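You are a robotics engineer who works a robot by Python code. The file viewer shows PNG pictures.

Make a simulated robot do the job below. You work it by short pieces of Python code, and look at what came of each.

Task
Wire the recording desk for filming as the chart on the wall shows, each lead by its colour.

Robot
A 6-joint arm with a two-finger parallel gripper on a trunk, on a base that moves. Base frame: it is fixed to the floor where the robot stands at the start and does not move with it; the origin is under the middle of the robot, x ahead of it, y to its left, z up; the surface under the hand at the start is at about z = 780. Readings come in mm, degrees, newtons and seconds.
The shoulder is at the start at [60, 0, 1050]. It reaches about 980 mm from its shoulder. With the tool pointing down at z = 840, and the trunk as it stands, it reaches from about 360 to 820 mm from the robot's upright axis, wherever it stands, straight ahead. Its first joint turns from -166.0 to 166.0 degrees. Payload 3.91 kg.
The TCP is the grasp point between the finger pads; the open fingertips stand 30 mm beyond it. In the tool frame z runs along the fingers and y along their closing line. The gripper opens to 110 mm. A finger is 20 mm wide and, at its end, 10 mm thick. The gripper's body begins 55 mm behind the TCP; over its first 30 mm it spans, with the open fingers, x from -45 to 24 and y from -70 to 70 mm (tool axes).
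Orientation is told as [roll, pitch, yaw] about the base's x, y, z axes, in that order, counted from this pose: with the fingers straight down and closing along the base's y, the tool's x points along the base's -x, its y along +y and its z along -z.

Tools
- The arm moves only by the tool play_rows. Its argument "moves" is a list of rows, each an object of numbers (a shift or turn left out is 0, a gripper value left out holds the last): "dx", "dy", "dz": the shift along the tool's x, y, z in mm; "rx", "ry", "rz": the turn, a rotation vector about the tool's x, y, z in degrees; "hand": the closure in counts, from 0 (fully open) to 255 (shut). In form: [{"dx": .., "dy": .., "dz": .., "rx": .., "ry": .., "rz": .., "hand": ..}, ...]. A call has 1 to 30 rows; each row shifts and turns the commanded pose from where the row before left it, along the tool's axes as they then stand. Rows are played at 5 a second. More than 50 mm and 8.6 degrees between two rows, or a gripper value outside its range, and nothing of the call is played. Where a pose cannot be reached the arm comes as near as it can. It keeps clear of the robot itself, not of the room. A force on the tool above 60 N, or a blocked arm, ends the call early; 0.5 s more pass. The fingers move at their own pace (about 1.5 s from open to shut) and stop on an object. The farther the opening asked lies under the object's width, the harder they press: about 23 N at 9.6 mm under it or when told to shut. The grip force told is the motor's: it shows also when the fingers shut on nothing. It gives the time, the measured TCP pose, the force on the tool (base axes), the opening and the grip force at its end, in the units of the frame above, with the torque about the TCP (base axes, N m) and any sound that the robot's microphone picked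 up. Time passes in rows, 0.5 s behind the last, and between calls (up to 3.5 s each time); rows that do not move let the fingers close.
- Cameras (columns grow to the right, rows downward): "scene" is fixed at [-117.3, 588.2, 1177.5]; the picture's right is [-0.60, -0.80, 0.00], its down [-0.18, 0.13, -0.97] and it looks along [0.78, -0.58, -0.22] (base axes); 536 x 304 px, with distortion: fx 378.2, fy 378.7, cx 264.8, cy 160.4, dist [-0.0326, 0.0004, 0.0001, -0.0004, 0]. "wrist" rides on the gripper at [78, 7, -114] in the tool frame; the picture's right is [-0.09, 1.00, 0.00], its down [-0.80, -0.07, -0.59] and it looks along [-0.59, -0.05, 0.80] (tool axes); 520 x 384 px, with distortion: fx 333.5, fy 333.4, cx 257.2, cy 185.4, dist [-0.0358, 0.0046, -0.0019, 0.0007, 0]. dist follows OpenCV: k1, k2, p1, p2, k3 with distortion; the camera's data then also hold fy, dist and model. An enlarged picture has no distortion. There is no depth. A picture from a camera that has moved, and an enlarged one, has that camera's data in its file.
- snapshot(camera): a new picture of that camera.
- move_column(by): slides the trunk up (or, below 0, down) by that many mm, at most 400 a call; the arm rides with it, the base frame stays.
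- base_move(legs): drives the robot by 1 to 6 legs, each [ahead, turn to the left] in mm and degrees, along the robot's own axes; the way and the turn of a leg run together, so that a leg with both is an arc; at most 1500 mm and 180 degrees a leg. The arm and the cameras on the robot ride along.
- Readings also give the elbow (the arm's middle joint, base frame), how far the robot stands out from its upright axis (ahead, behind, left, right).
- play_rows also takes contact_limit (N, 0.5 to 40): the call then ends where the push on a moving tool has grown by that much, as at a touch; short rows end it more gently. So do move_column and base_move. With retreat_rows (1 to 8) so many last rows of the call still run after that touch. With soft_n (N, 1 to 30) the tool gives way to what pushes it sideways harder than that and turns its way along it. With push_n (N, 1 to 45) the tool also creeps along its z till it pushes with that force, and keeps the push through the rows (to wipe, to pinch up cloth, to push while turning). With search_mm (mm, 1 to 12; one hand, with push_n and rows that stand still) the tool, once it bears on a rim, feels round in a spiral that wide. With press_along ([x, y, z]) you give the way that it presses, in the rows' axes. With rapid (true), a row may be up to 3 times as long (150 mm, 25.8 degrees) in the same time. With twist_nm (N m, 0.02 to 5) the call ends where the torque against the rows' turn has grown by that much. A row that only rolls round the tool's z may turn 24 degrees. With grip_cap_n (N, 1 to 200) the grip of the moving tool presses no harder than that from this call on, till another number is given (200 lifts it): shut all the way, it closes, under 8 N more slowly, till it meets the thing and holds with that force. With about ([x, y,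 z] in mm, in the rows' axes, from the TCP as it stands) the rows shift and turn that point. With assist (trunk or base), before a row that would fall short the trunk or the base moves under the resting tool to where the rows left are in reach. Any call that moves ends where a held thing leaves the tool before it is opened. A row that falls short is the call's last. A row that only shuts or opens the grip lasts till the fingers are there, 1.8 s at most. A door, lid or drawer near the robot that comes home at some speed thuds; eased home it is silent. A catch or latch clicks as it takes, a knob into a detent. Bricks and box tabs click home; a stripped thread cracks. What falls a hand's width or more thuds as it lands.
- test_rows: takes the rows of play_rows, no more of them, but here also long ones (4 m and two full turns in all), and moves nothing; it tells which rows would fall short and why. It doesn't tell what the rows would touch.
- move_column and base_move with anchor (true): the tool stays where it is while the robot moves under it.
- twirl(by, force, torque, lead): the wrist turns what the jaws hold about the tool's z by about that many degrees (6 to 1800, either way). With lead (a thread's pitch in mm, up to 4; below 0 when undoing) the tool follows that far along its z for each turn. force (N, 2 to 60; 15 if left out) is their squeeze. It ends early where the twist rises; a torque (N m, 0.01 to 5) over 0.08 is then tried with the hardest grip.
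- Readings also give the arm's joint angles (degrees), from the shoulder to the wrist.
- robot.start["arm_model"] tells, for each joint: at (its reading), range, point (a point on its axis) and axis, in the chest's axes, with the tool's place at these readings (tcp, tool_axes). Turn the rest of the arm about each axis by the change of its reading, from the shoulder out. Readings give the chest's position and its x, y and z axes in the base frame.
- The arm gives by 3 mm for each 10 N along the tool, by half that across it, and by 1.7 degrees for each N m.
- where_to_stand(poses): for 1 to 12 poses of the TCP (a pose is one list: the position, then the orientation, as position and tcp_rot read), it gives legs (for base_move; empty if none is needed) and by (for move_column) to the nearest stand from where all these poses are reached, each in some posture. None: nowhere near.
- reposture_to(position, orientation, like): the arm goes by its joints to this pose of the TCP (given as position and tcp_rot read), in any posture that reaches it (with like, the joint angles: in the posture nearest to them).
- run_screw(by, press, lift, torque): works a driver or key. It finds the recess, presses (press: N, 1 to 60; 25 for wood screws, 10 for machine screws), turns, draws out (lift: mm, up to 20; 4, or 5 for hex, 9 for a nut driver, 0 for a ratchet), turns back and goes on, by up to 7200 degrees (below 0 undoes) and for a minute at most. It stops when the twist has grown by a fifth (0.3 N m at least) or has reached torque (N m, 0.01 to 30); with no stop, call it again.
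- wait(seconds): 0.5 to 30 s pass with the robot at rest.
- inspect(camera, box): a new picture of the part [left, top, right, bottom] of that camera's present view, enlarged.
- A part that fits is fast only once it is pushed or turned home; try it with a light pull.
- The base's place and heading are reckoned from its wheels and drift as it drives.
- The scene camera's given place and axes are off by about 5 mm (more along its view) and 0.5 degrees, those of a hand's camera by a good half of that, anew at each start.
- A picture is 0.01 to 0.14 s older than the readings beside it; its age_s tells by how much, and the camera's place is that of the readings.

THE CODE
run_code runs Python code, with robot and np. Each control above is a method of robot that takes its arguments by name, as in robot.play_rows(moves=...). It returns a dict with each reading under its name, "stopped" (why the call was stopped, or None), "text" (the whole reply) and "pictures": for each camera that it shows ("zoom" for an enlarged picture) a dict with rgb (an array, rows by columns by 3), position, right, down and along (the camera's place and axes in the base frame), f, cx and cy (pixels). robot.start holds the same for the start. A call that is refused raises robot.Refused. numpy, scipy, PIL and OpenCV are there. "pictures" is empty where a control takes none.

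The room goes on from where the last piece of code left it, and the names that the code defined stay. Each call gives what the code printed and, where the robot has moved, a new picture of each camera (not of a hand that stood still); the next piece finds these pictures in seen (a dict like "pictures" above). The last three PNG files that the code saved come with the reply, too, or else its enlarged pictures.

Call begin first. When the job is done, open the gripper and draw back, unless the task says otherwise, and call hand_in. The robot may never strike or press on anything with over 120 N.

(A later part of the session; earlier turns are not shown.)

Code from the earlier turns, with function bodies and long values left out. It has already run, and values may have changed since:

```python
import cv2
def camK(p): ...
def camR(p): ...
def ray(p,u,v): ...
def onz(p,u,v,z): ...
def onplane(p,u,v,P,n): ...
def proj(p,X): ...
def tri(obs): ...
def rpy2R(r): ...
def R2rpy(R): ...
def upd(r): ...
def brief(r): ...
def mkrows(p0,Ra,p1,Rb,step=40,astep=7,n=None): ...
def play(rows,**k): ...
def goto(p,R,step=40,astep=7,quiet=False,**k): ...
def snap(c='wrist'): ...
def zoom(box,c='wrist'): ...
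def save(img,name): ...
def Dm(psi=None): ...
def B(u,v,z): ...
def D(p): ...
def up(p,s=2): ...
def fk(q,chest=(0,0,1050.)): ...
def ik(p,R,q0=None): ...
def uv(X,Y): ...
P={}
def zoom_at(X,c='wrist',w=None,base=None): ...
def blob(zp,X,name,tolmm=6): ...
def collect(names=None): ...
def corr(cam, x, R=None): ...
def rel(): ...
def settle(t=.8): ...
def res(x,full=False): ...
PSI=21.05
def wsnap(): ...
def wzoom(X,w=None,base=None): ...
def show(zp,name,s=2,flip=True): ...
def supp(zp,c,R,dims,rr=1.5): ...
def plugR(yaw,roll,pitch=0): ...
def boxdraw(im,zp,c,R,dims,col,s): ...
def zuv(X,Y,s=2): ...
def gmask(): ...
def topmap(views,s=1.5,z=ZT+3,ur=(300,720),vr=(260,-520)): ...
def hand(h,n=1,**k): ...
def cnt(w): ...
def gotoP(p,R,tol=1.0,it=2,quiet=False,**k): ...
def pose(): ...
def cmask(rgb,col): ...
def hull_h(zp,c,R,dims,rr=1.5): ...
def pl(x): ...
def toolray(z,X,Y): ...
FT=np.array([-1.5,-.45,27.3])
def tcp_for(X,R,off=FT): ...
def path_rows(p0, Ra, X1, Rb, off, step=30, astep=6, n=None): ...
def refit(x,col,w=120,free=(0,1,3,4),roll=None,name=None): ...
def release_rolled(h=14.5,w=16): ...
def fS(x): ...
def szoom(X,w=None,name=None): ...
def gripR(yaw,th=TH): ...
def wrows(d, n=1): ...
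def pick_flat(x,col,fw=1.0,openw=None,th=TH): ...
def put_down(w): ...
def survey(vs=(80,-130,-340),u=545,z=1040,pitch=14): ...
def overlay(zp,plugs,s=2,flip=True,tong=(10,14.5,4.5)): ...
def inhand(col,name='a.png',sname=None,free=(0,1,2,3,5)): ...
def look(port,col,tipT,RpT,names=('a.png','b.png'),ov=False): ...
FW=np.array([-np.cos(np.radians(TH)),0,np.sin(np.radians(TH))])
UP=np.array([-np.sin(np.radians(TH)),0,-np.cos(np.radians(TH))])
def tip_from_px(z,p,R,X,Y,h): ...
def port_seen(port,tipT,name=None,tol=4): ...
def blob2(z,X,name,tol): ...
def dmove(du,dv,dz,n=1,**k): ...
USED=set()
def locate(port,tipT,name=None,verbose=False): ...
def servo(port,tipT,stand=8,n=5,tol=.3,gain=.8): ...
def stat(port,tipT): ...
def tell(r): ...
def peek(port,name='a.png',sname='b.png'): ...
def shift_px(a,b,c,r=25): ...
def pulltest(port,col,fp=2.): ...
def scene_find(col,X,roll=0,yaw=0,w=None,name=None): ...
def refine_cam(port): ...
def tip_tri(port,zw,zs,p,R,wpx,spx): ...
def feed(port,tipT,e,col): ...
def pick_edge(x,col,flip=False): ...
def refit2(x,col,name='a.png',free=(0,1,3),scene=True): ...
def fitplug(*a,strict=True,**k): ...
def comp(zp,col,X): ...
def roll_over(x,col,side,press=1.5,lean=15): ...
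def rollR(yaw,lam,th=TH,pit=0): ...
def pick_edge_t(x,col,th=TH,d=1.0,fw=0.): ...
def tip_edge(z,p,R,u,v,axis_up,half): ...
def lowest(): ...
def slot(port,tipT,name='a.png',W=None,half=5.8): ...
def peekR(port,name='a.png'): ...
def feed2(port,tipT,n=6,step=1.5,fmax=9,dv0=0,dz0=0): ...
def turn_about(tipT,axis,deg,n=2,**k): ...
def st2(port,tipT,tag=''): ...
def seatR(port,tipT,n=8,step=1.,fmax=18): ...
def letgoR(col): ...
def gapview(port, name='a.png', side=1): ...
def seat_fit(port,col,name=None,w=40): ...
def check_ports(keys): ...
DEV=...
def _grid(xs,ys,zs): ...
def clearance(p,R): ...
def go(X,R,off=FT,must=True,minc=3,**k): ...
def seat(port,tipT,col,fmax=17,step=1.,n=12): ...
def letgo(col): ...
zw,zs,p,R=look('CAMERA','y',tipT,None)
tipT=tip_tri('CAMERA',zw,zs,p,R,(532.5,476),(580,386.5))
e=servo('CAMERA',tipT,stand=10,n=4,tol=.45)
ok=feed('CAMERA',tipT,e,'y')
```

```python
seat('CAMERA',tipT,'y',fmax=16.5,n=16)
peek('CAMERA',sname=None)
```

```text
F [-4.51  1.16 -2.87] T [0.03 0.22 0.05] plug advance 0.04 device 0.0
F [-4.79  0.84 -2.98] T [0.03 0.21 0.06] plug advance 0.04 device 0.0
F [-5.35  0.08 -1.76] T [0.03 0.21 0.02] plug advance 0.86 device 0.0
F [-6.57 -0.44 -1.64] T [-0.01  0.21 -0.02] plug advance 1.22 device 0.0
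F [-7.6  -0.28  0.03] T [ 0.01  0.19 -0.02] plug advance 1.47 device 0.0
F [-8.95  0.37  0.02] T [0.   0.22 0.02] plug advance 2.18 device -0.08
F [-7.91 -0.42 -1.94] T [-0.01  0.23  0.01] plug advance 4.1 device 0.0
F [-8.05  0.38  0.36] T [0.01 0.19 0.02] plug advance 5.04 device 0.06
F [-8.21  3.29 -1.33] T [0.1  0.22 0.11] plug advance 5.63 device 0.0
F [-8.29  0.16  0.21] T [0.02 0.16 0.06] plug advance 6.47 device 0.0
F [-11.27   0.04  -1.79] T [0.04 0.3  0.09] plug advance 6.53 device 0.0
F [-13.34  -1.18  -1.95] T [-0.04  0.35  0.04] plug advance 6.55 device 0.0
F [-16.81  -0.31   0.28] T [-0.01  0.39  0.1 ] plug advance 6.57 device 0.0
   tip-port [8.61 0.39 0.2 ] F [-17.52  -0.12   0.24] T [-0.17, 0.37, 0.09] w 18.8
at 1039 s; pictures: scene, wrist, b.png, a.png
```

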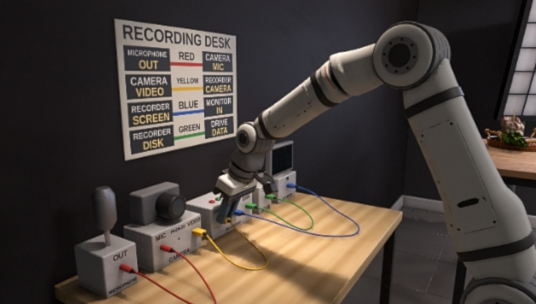

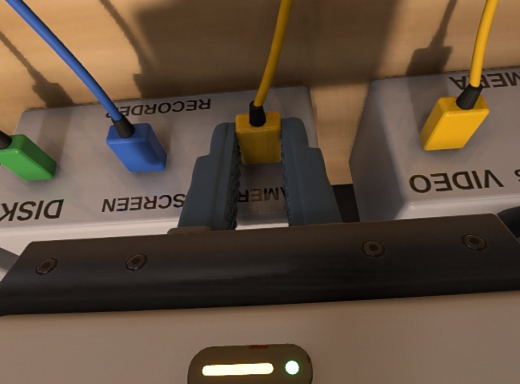

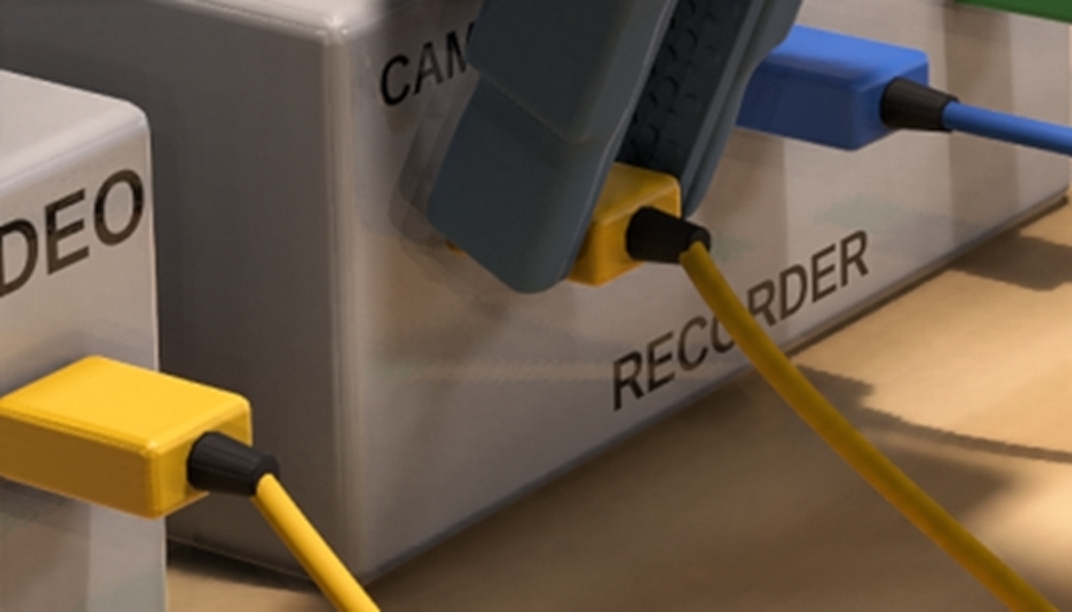

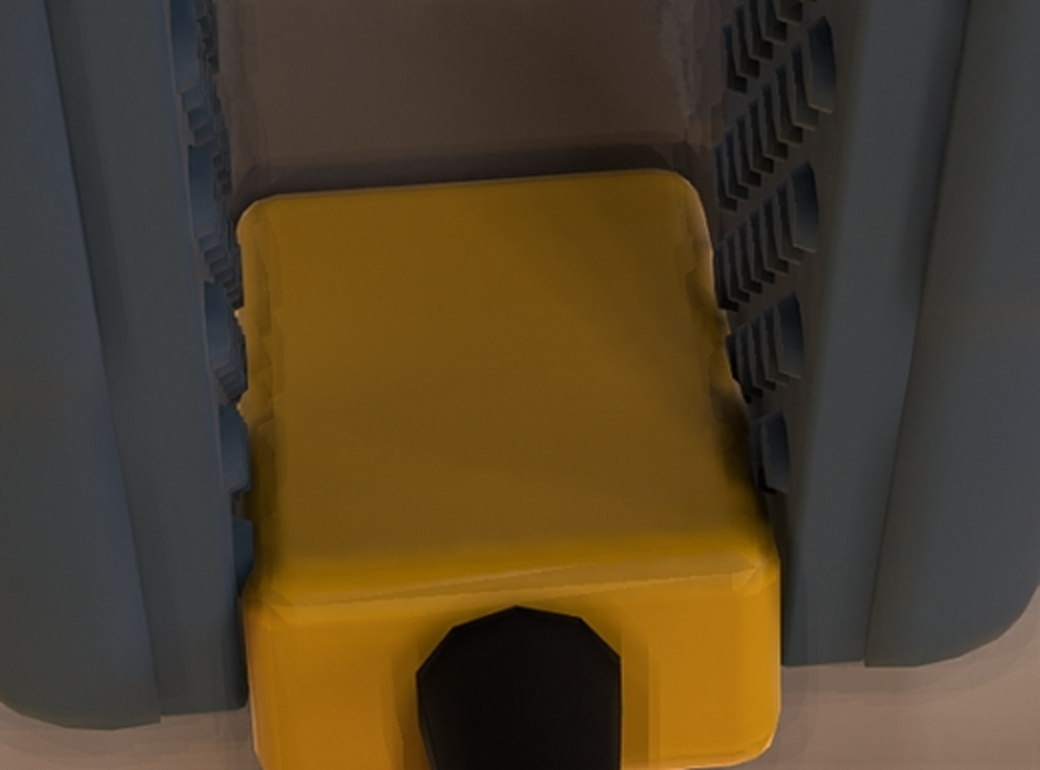

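```python
letgo('y');USED.add('CAMERA')
go(B(520,-100,1010),gripR(PSI),step=25)
settle(1.)
ims=[]
for port,col in (('OUT','r'),('MIC','r'),('VIDEO','y'),('CAMERA','y'),('SCREEN','b'),('DISK','g'),('DATA','g'),('IN','b')):
    try:
        im=seat_fit(port,col)
    except Exception as ex:
        print(port,ex);im=szoom(P[port]-B(14,0,0),40)['rgb']
    ims.append(cv2.resize(np.ascontiguousarray(im),(536,304),interpolation=cv2.INTER_AREA))
save(np.vstack([np.hstack(ims[i:i+2]) for i in (0,2,4,6)]),'a.png')
check_ports(['PHONES'])
```

```text
before opening [-6.6  -0.96  0.06]
at [ 519.42 -102.15 1008.57] [ -0.05 -25.    20.93] err [-0.58 -2.15 -1.43] F [ 0.11  0.14 -0.08] w 31.0
OUT body offset from flush [ 0.45 -0.    0.36] e 0.05
MIC body offset from flush [ 0.88 -0.    0.02] e 0.05
VIDEO body offset from flush [-0.   -0.   -0.05] e 0.09
CAMERA body offset from flush [-0.57 -0.    0.33] e 0.13
SCREEN body offset from flush [-0.31 -0.    0.1 ] e 0.17
DISK body offset from flush [-0.06  0.    0.34] e 0.13
DATA body offset from flush [-0.13  0.    0.07] e 0.14
IN body offset from flush [-0.28 -0.    0.24] e 0.17
PHONES [0.   0.04 0.15]
at 1048 s; pictures: scene, wrist, a.png
```

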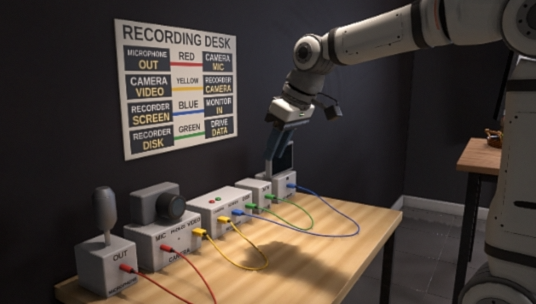

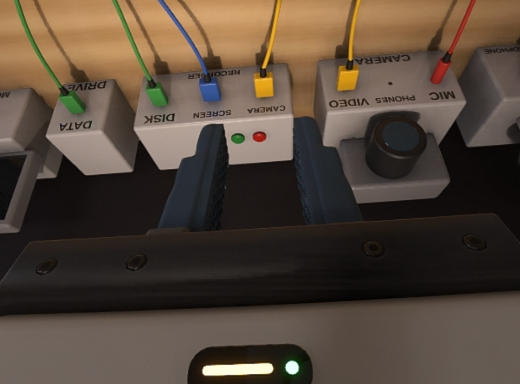

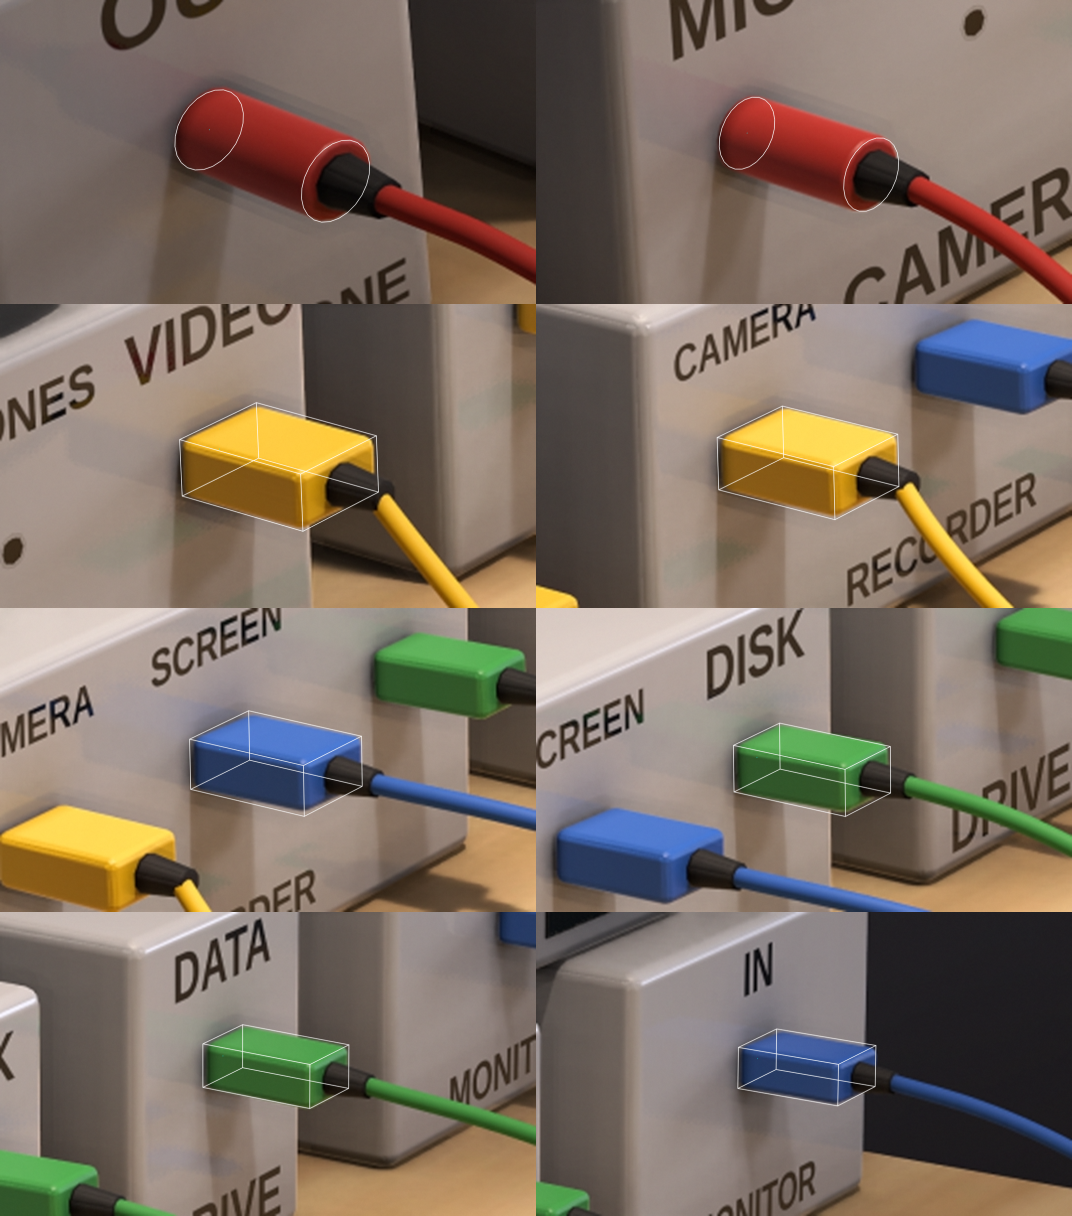

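```python
print(DEV)
hand(0,2)
Rv=gripR(PSI-90,0)
q=None
for v in (-70,-300,150):
    X=B(655,v,1010);q,er=ik(X-Rv@FT,Rv,q);print(v,q.round(1),round(er,2),round(clearance(X-Rv@FT,Rv),1))
```

```text
[((672.4, 745), (155, 225), (780, 866)), ((683, 730), (167, 213), (866, 995)), ((672.4, 770), (-33, 114), (780, 866)), ((668, 700), (12, 68), (875, 934)), ((698, 750), (-8, 88), (866, 942)), ((672.4, 770), (-252, -68), (780, 866)), ((690, 720), (-140, -90), (866, 873)), ((672.4, 770), (-355, -285), (780, 866)), ((672.4, 770), (-511, -399), (780, 866)), ((689, 712), (-517, -393), (866, 968))]
-70 [-16.7  30.4   0.   55.    0.   94.5  85.6] 0.0 156.8
-300 [  3.7  47.1   0.   25.3  -0.  107.6  65.3] 0.0 140.3
150 [-37.2  35.5   0.   46.6   0.   98.  106.2] 0.0 99.3
at 1050 s; pictures: scene, wrist
```

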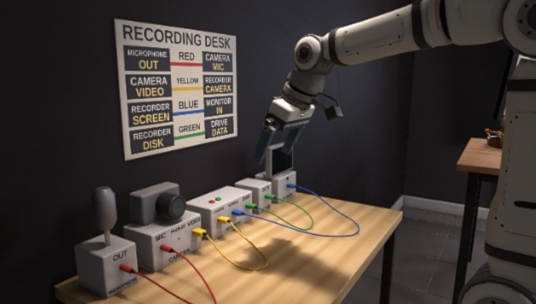

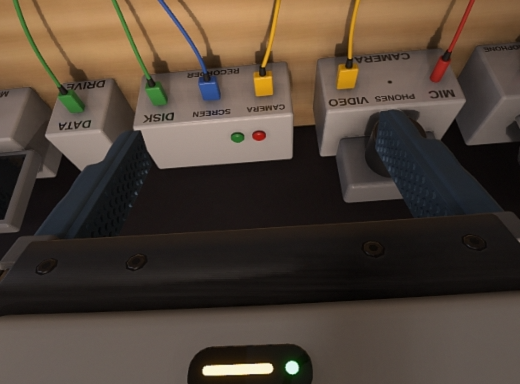

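```python
def topcheck(ports):
    b=wsnap();ims=[]
    for k in ports:
        X=P[k]-B(8,0,0);print(k,proj(b,X)[0].round())
        z=wzoom(X,87,b);im=z['rgb'].copy()
        cv2.putText(im,k,(8,24),0,.8,(255,255,255),2);ims.append(im)
    return ims
go(B(560,-70,1010),Rv,astep=6)
go(B(655,-70,975),Rv,step=20,contact_limit=5)
settle(.6)
T1=topcheck(['CAMERA','SCREEN','DISK'])
save(np.vstack([np.hstack(T1[:2]),np.hstack([T1[2],T1[2]*0])]),'a.png')
```

```text
at [ 560.85  -68.39 1010.57] [ -0.15  -0.15 -69.01] err [0.85 1.61 0.57] F [ 0.01 -0.11 -0.05] w 110.0
at [654.62 -70.62 974.56] [  0.21   0.13 -68.89] err [-0.38 -0.62 -0.44] F [ 0.05  0.37 -0.12] w 110.0
CAMERA [272.  91.]
SCREEN [276. 150.]
DISK [279. 198.]
at 1060 s; pictures: scene, wrist, a.png
```

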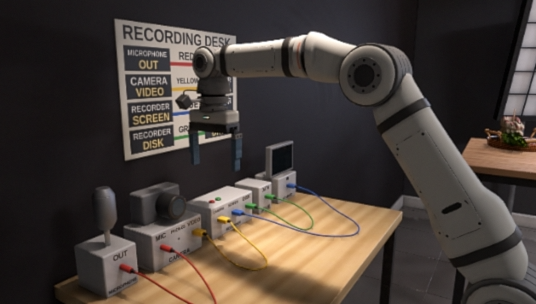

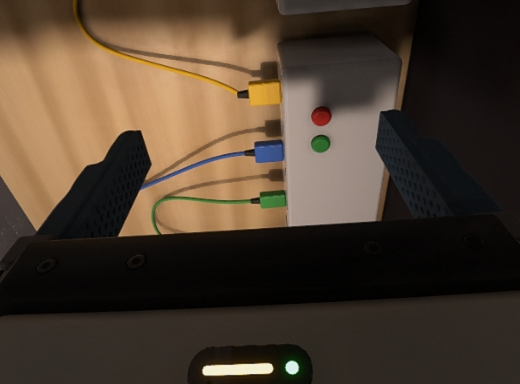

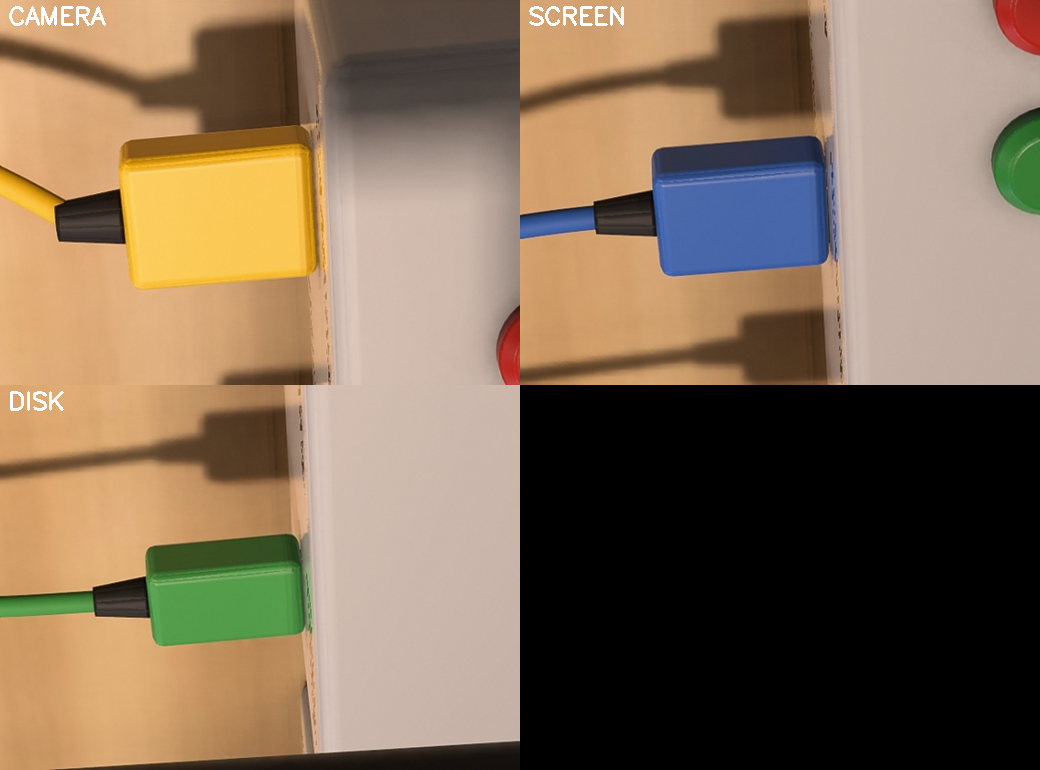

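```python
go(B(655,-300,1000),Rv,step=25);settle(.6)
T2=topcheck(['DATA','IN'])
go(B(640,-100,1035),Rv,step=25)
go(B(652,60,1030),Rv,step=25);settle(.6)
T3=topcheck(['VIDEO','MIC'])
go(B(652,190,1035),Rv,step=20);settle(.6)
T4=topcheck(['OUT','MIC'])
save(np.vstack([np.hstack(T2),np.hstack(T3),np.hstack(T4)]),'a.png')
```

```text
at [ 656.42 -299.75  999.43] [ -0.23  -0.02 -68.98] err [ 1.42  0.25 -0.57] F [-0.12  0.02  0.19] w 110.0
DATA [271.  70.]
IN [278. 187.]
at [ 639.45 -100.07 1032.88] [  0.22   0.08 -68.93] err [-0.55 -0.07 -2.12] F [0.04 0.06 0.06] w 110.0
at [ 650.99   60.8  1032.47] [ -0.24  -0.22 -69.03] err [-1.01  0.8   2.47] F [-0.04  0.05 -0.35] w 110.0
VIDEO [278. 107.]
MIC [272.   4.]
at [ 653.78  190.09 1035.3 ] [  0.1    0.02 -68.91] err [1.78 0.09 0.3 ] F [-0.05  0.13  0.36] w 110.0
OUT [270.  38.]
MIC [275. 131.]
at 1073 s; pictures: scene, wrist, a.png
```

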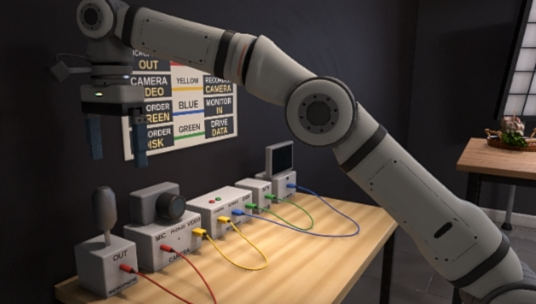

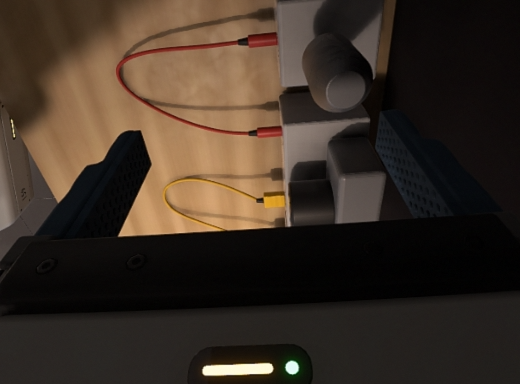

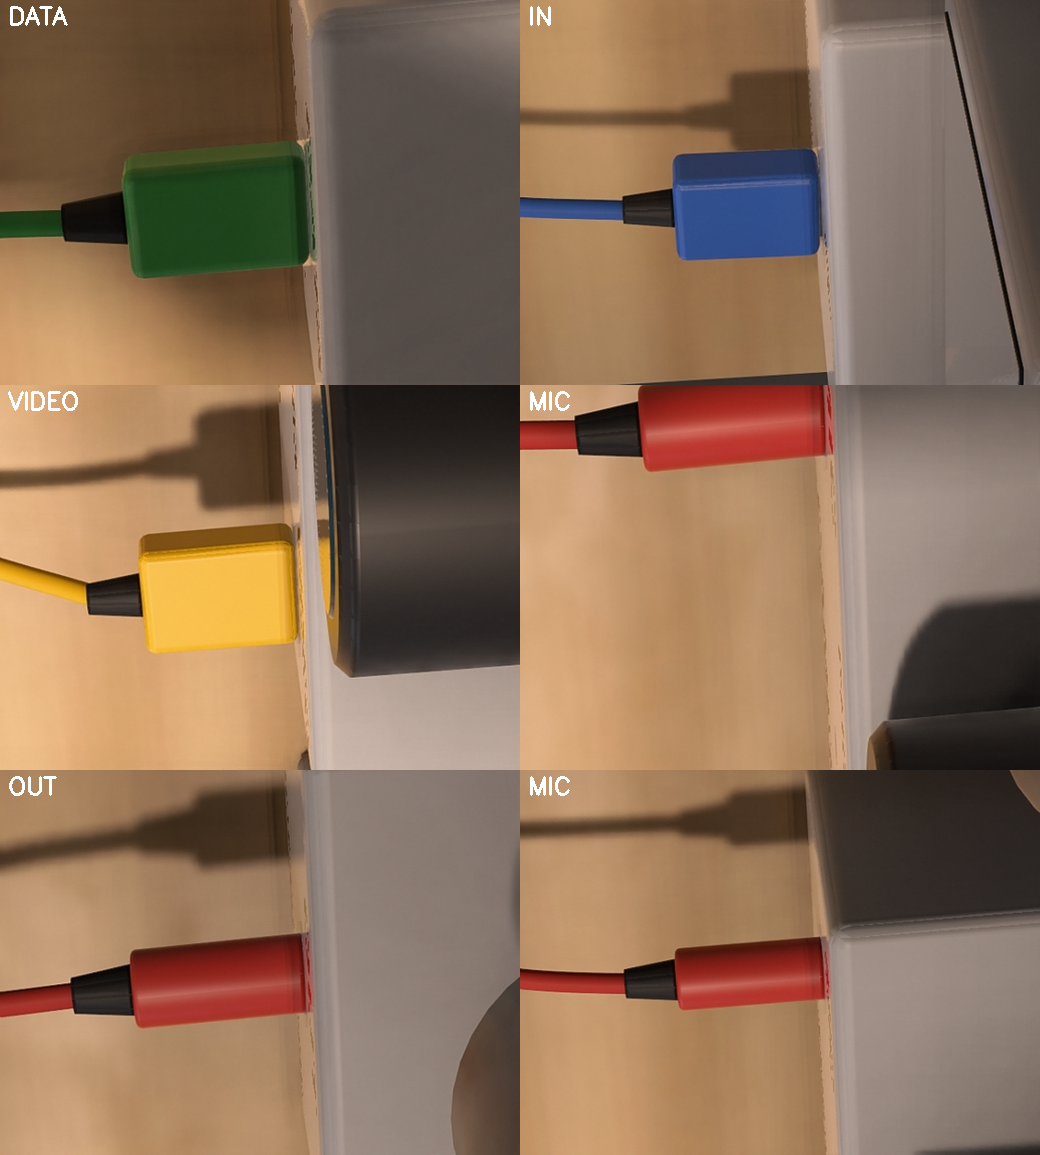

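```python
go(B(540,100,1060),Rv,step=25)
go(B(430,-150,1060),gripR(PSI,0),step=25,astep=6)
r=settle(5);print(r['text'])
for port,col in (('OUT','r'),('MIC','r'),('VIDEO','y'),('CAMERA','y'),('SCREEN','b'),('DISK','g'),('DATA','g'),('IN','b')):
    seat_fit(port,col)
z=robot.inspect(camera='scene',box=[100,10,260,170])['pictures']['zoom'];save(z['rgb'],'a.png')
z=robot.inspect(camera='scene',box=[50,130,380,304])['pictures']['zoom'];save(cv2.resize(z['rgb'],None,fx=2,fy=2,interpolation=cv2.INTER_CUBIC),'b.png')
s0=robot.start['pictures']['scene']['rgb'];s1=snap('scene')['rgb']
save(cv2.resize(np.vstack([s0,s1]),None,fx=1.8,fy=1.8,interpolation=cv2.INTER_CUBIC),'c.png')
```

```text
at [ 536.97  102.15 1061.53] [  0.09  -0.01 -68.93] err [-3.03  2.15  1.53] F [-0.34 -0.05  0.29] w 110.0
at [ 430.94 -152.42 1058.06] [ 0.61  0.07 21.13] err [ 0.94 -2.42 -1.94] F [-0.13  0.13 -0.34] w 110.0
time_s: 1083.8
position: [455.7, 11.6, 1084.9]
tcp_rot: [0.6, 0.1, 21.0]
wrist_force: [-0.8, 0.5, 0.3]
mean force: [0.06, 0.0, 0.02]
ft_torque: [0.0, 0.01, -0.03]
width: 110.0
grip_force: 0.0
joint angles: [-1.4, -1.5, 0.0, 91.3, 0.5, 90.5, -19.6]
elbow: [87.7, 1.9, 1251.5]
trunk travel left (down, up): [-275.0, 335.0]
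robot x, y, heading: [3.4, -1.7, -0.2]
stands out: [504.0, 260.0, 263.0, 263.0]
chest position: [-1.2, 0.8, 849.7]
chest axes: [[1.0, 0.0, -0.0001], [0.0, 1.0, 0.0], [0.0001, 0.0, 1.0]]
OUT body offset from flush [ 0.44 -0.    0.36] e 0.05
MIC body offset from flush [ 0.89 -0.    0.01] e 0.05
VIDEO body offset from flush [-0.   -0.   -0.05] e 0.09
CAMERA body offset from flush [-0.54 -0.    0.3 ] e 0.13
SCREEN body offset from flush [-0.3  -0.    0.12] e 0.19
DISK body offset from flush [-0.06  0.    0.34] e 0.12
DATA body offset from flush [-0.13  0.    0.07] e 0.14
IN body offset from flush [-0.33 -0.    0.26] e 0.14
at 1084 s; pictures: scene, wrist, a.png, b.png, c.png
```

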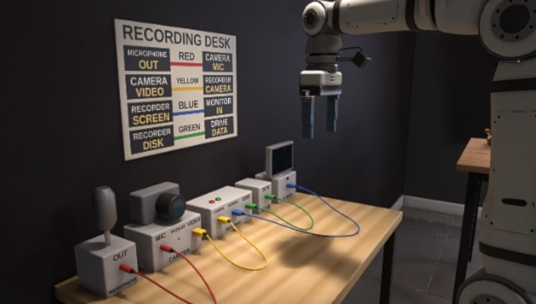

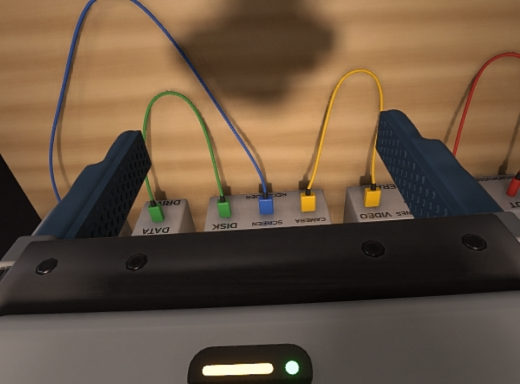

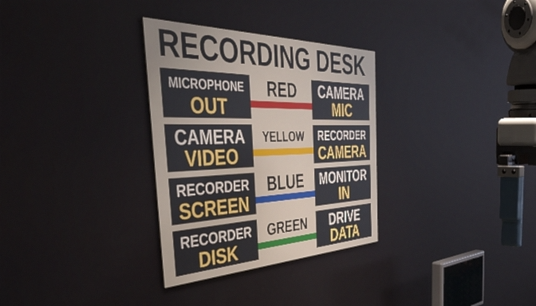

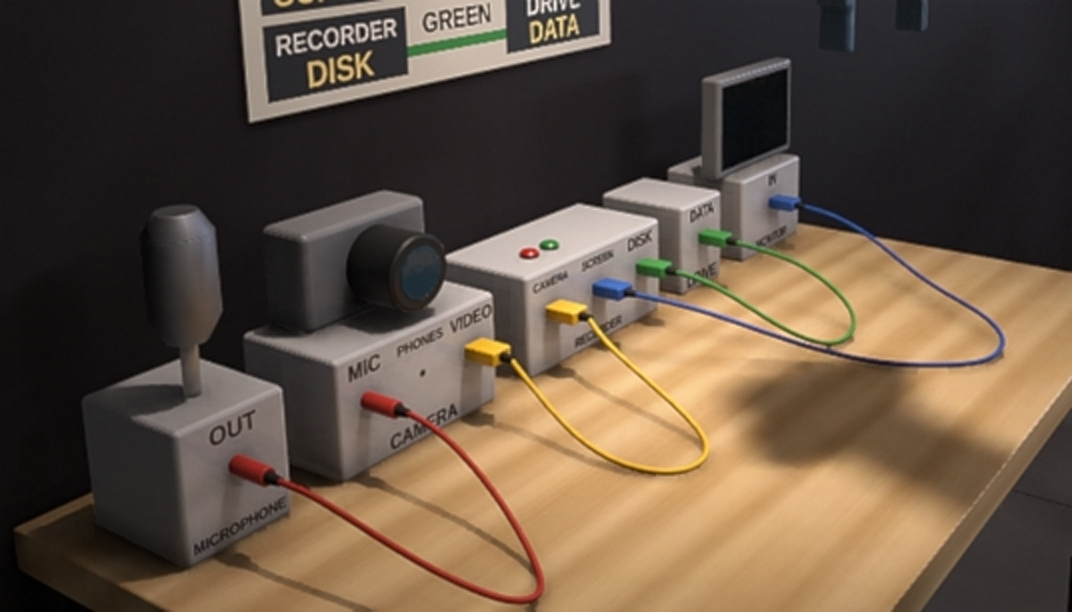

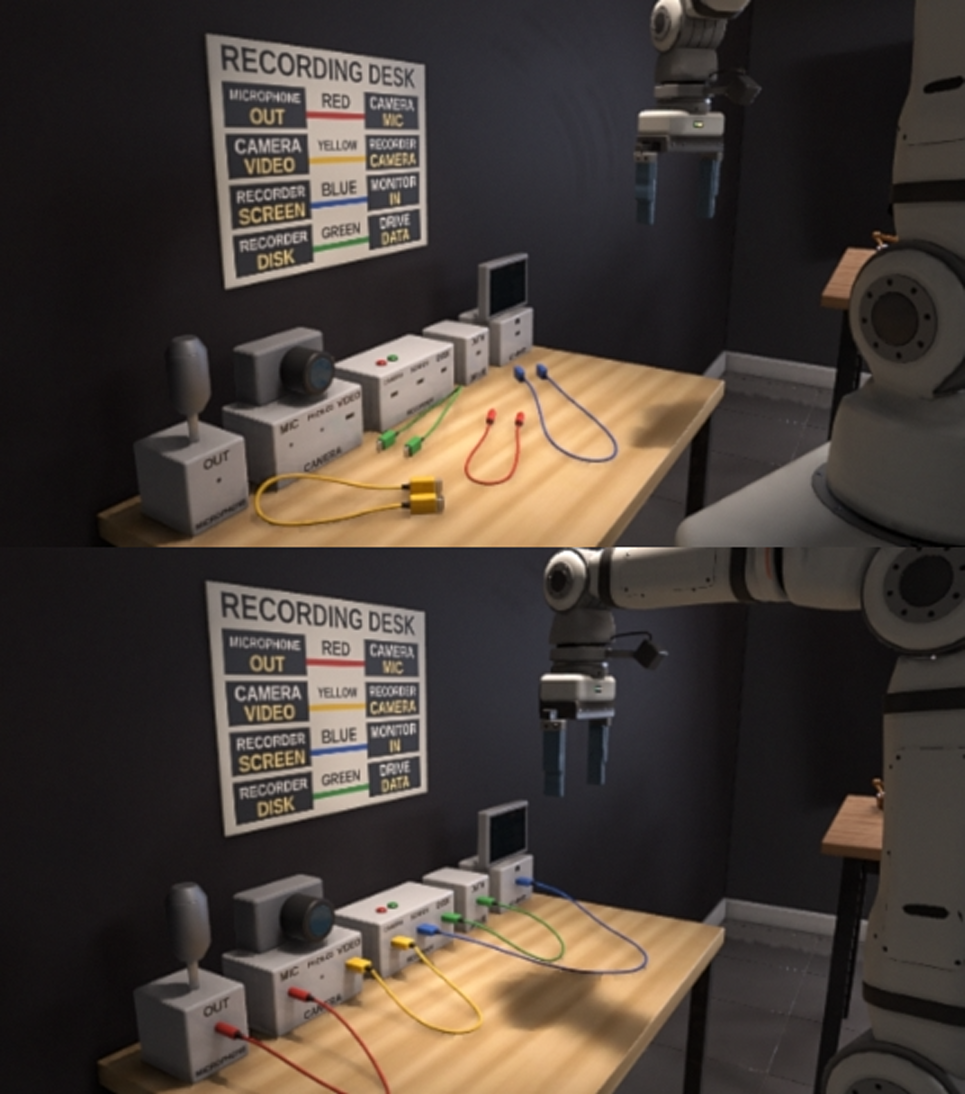

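Request:
hand_in()

```text
Handed in.
```

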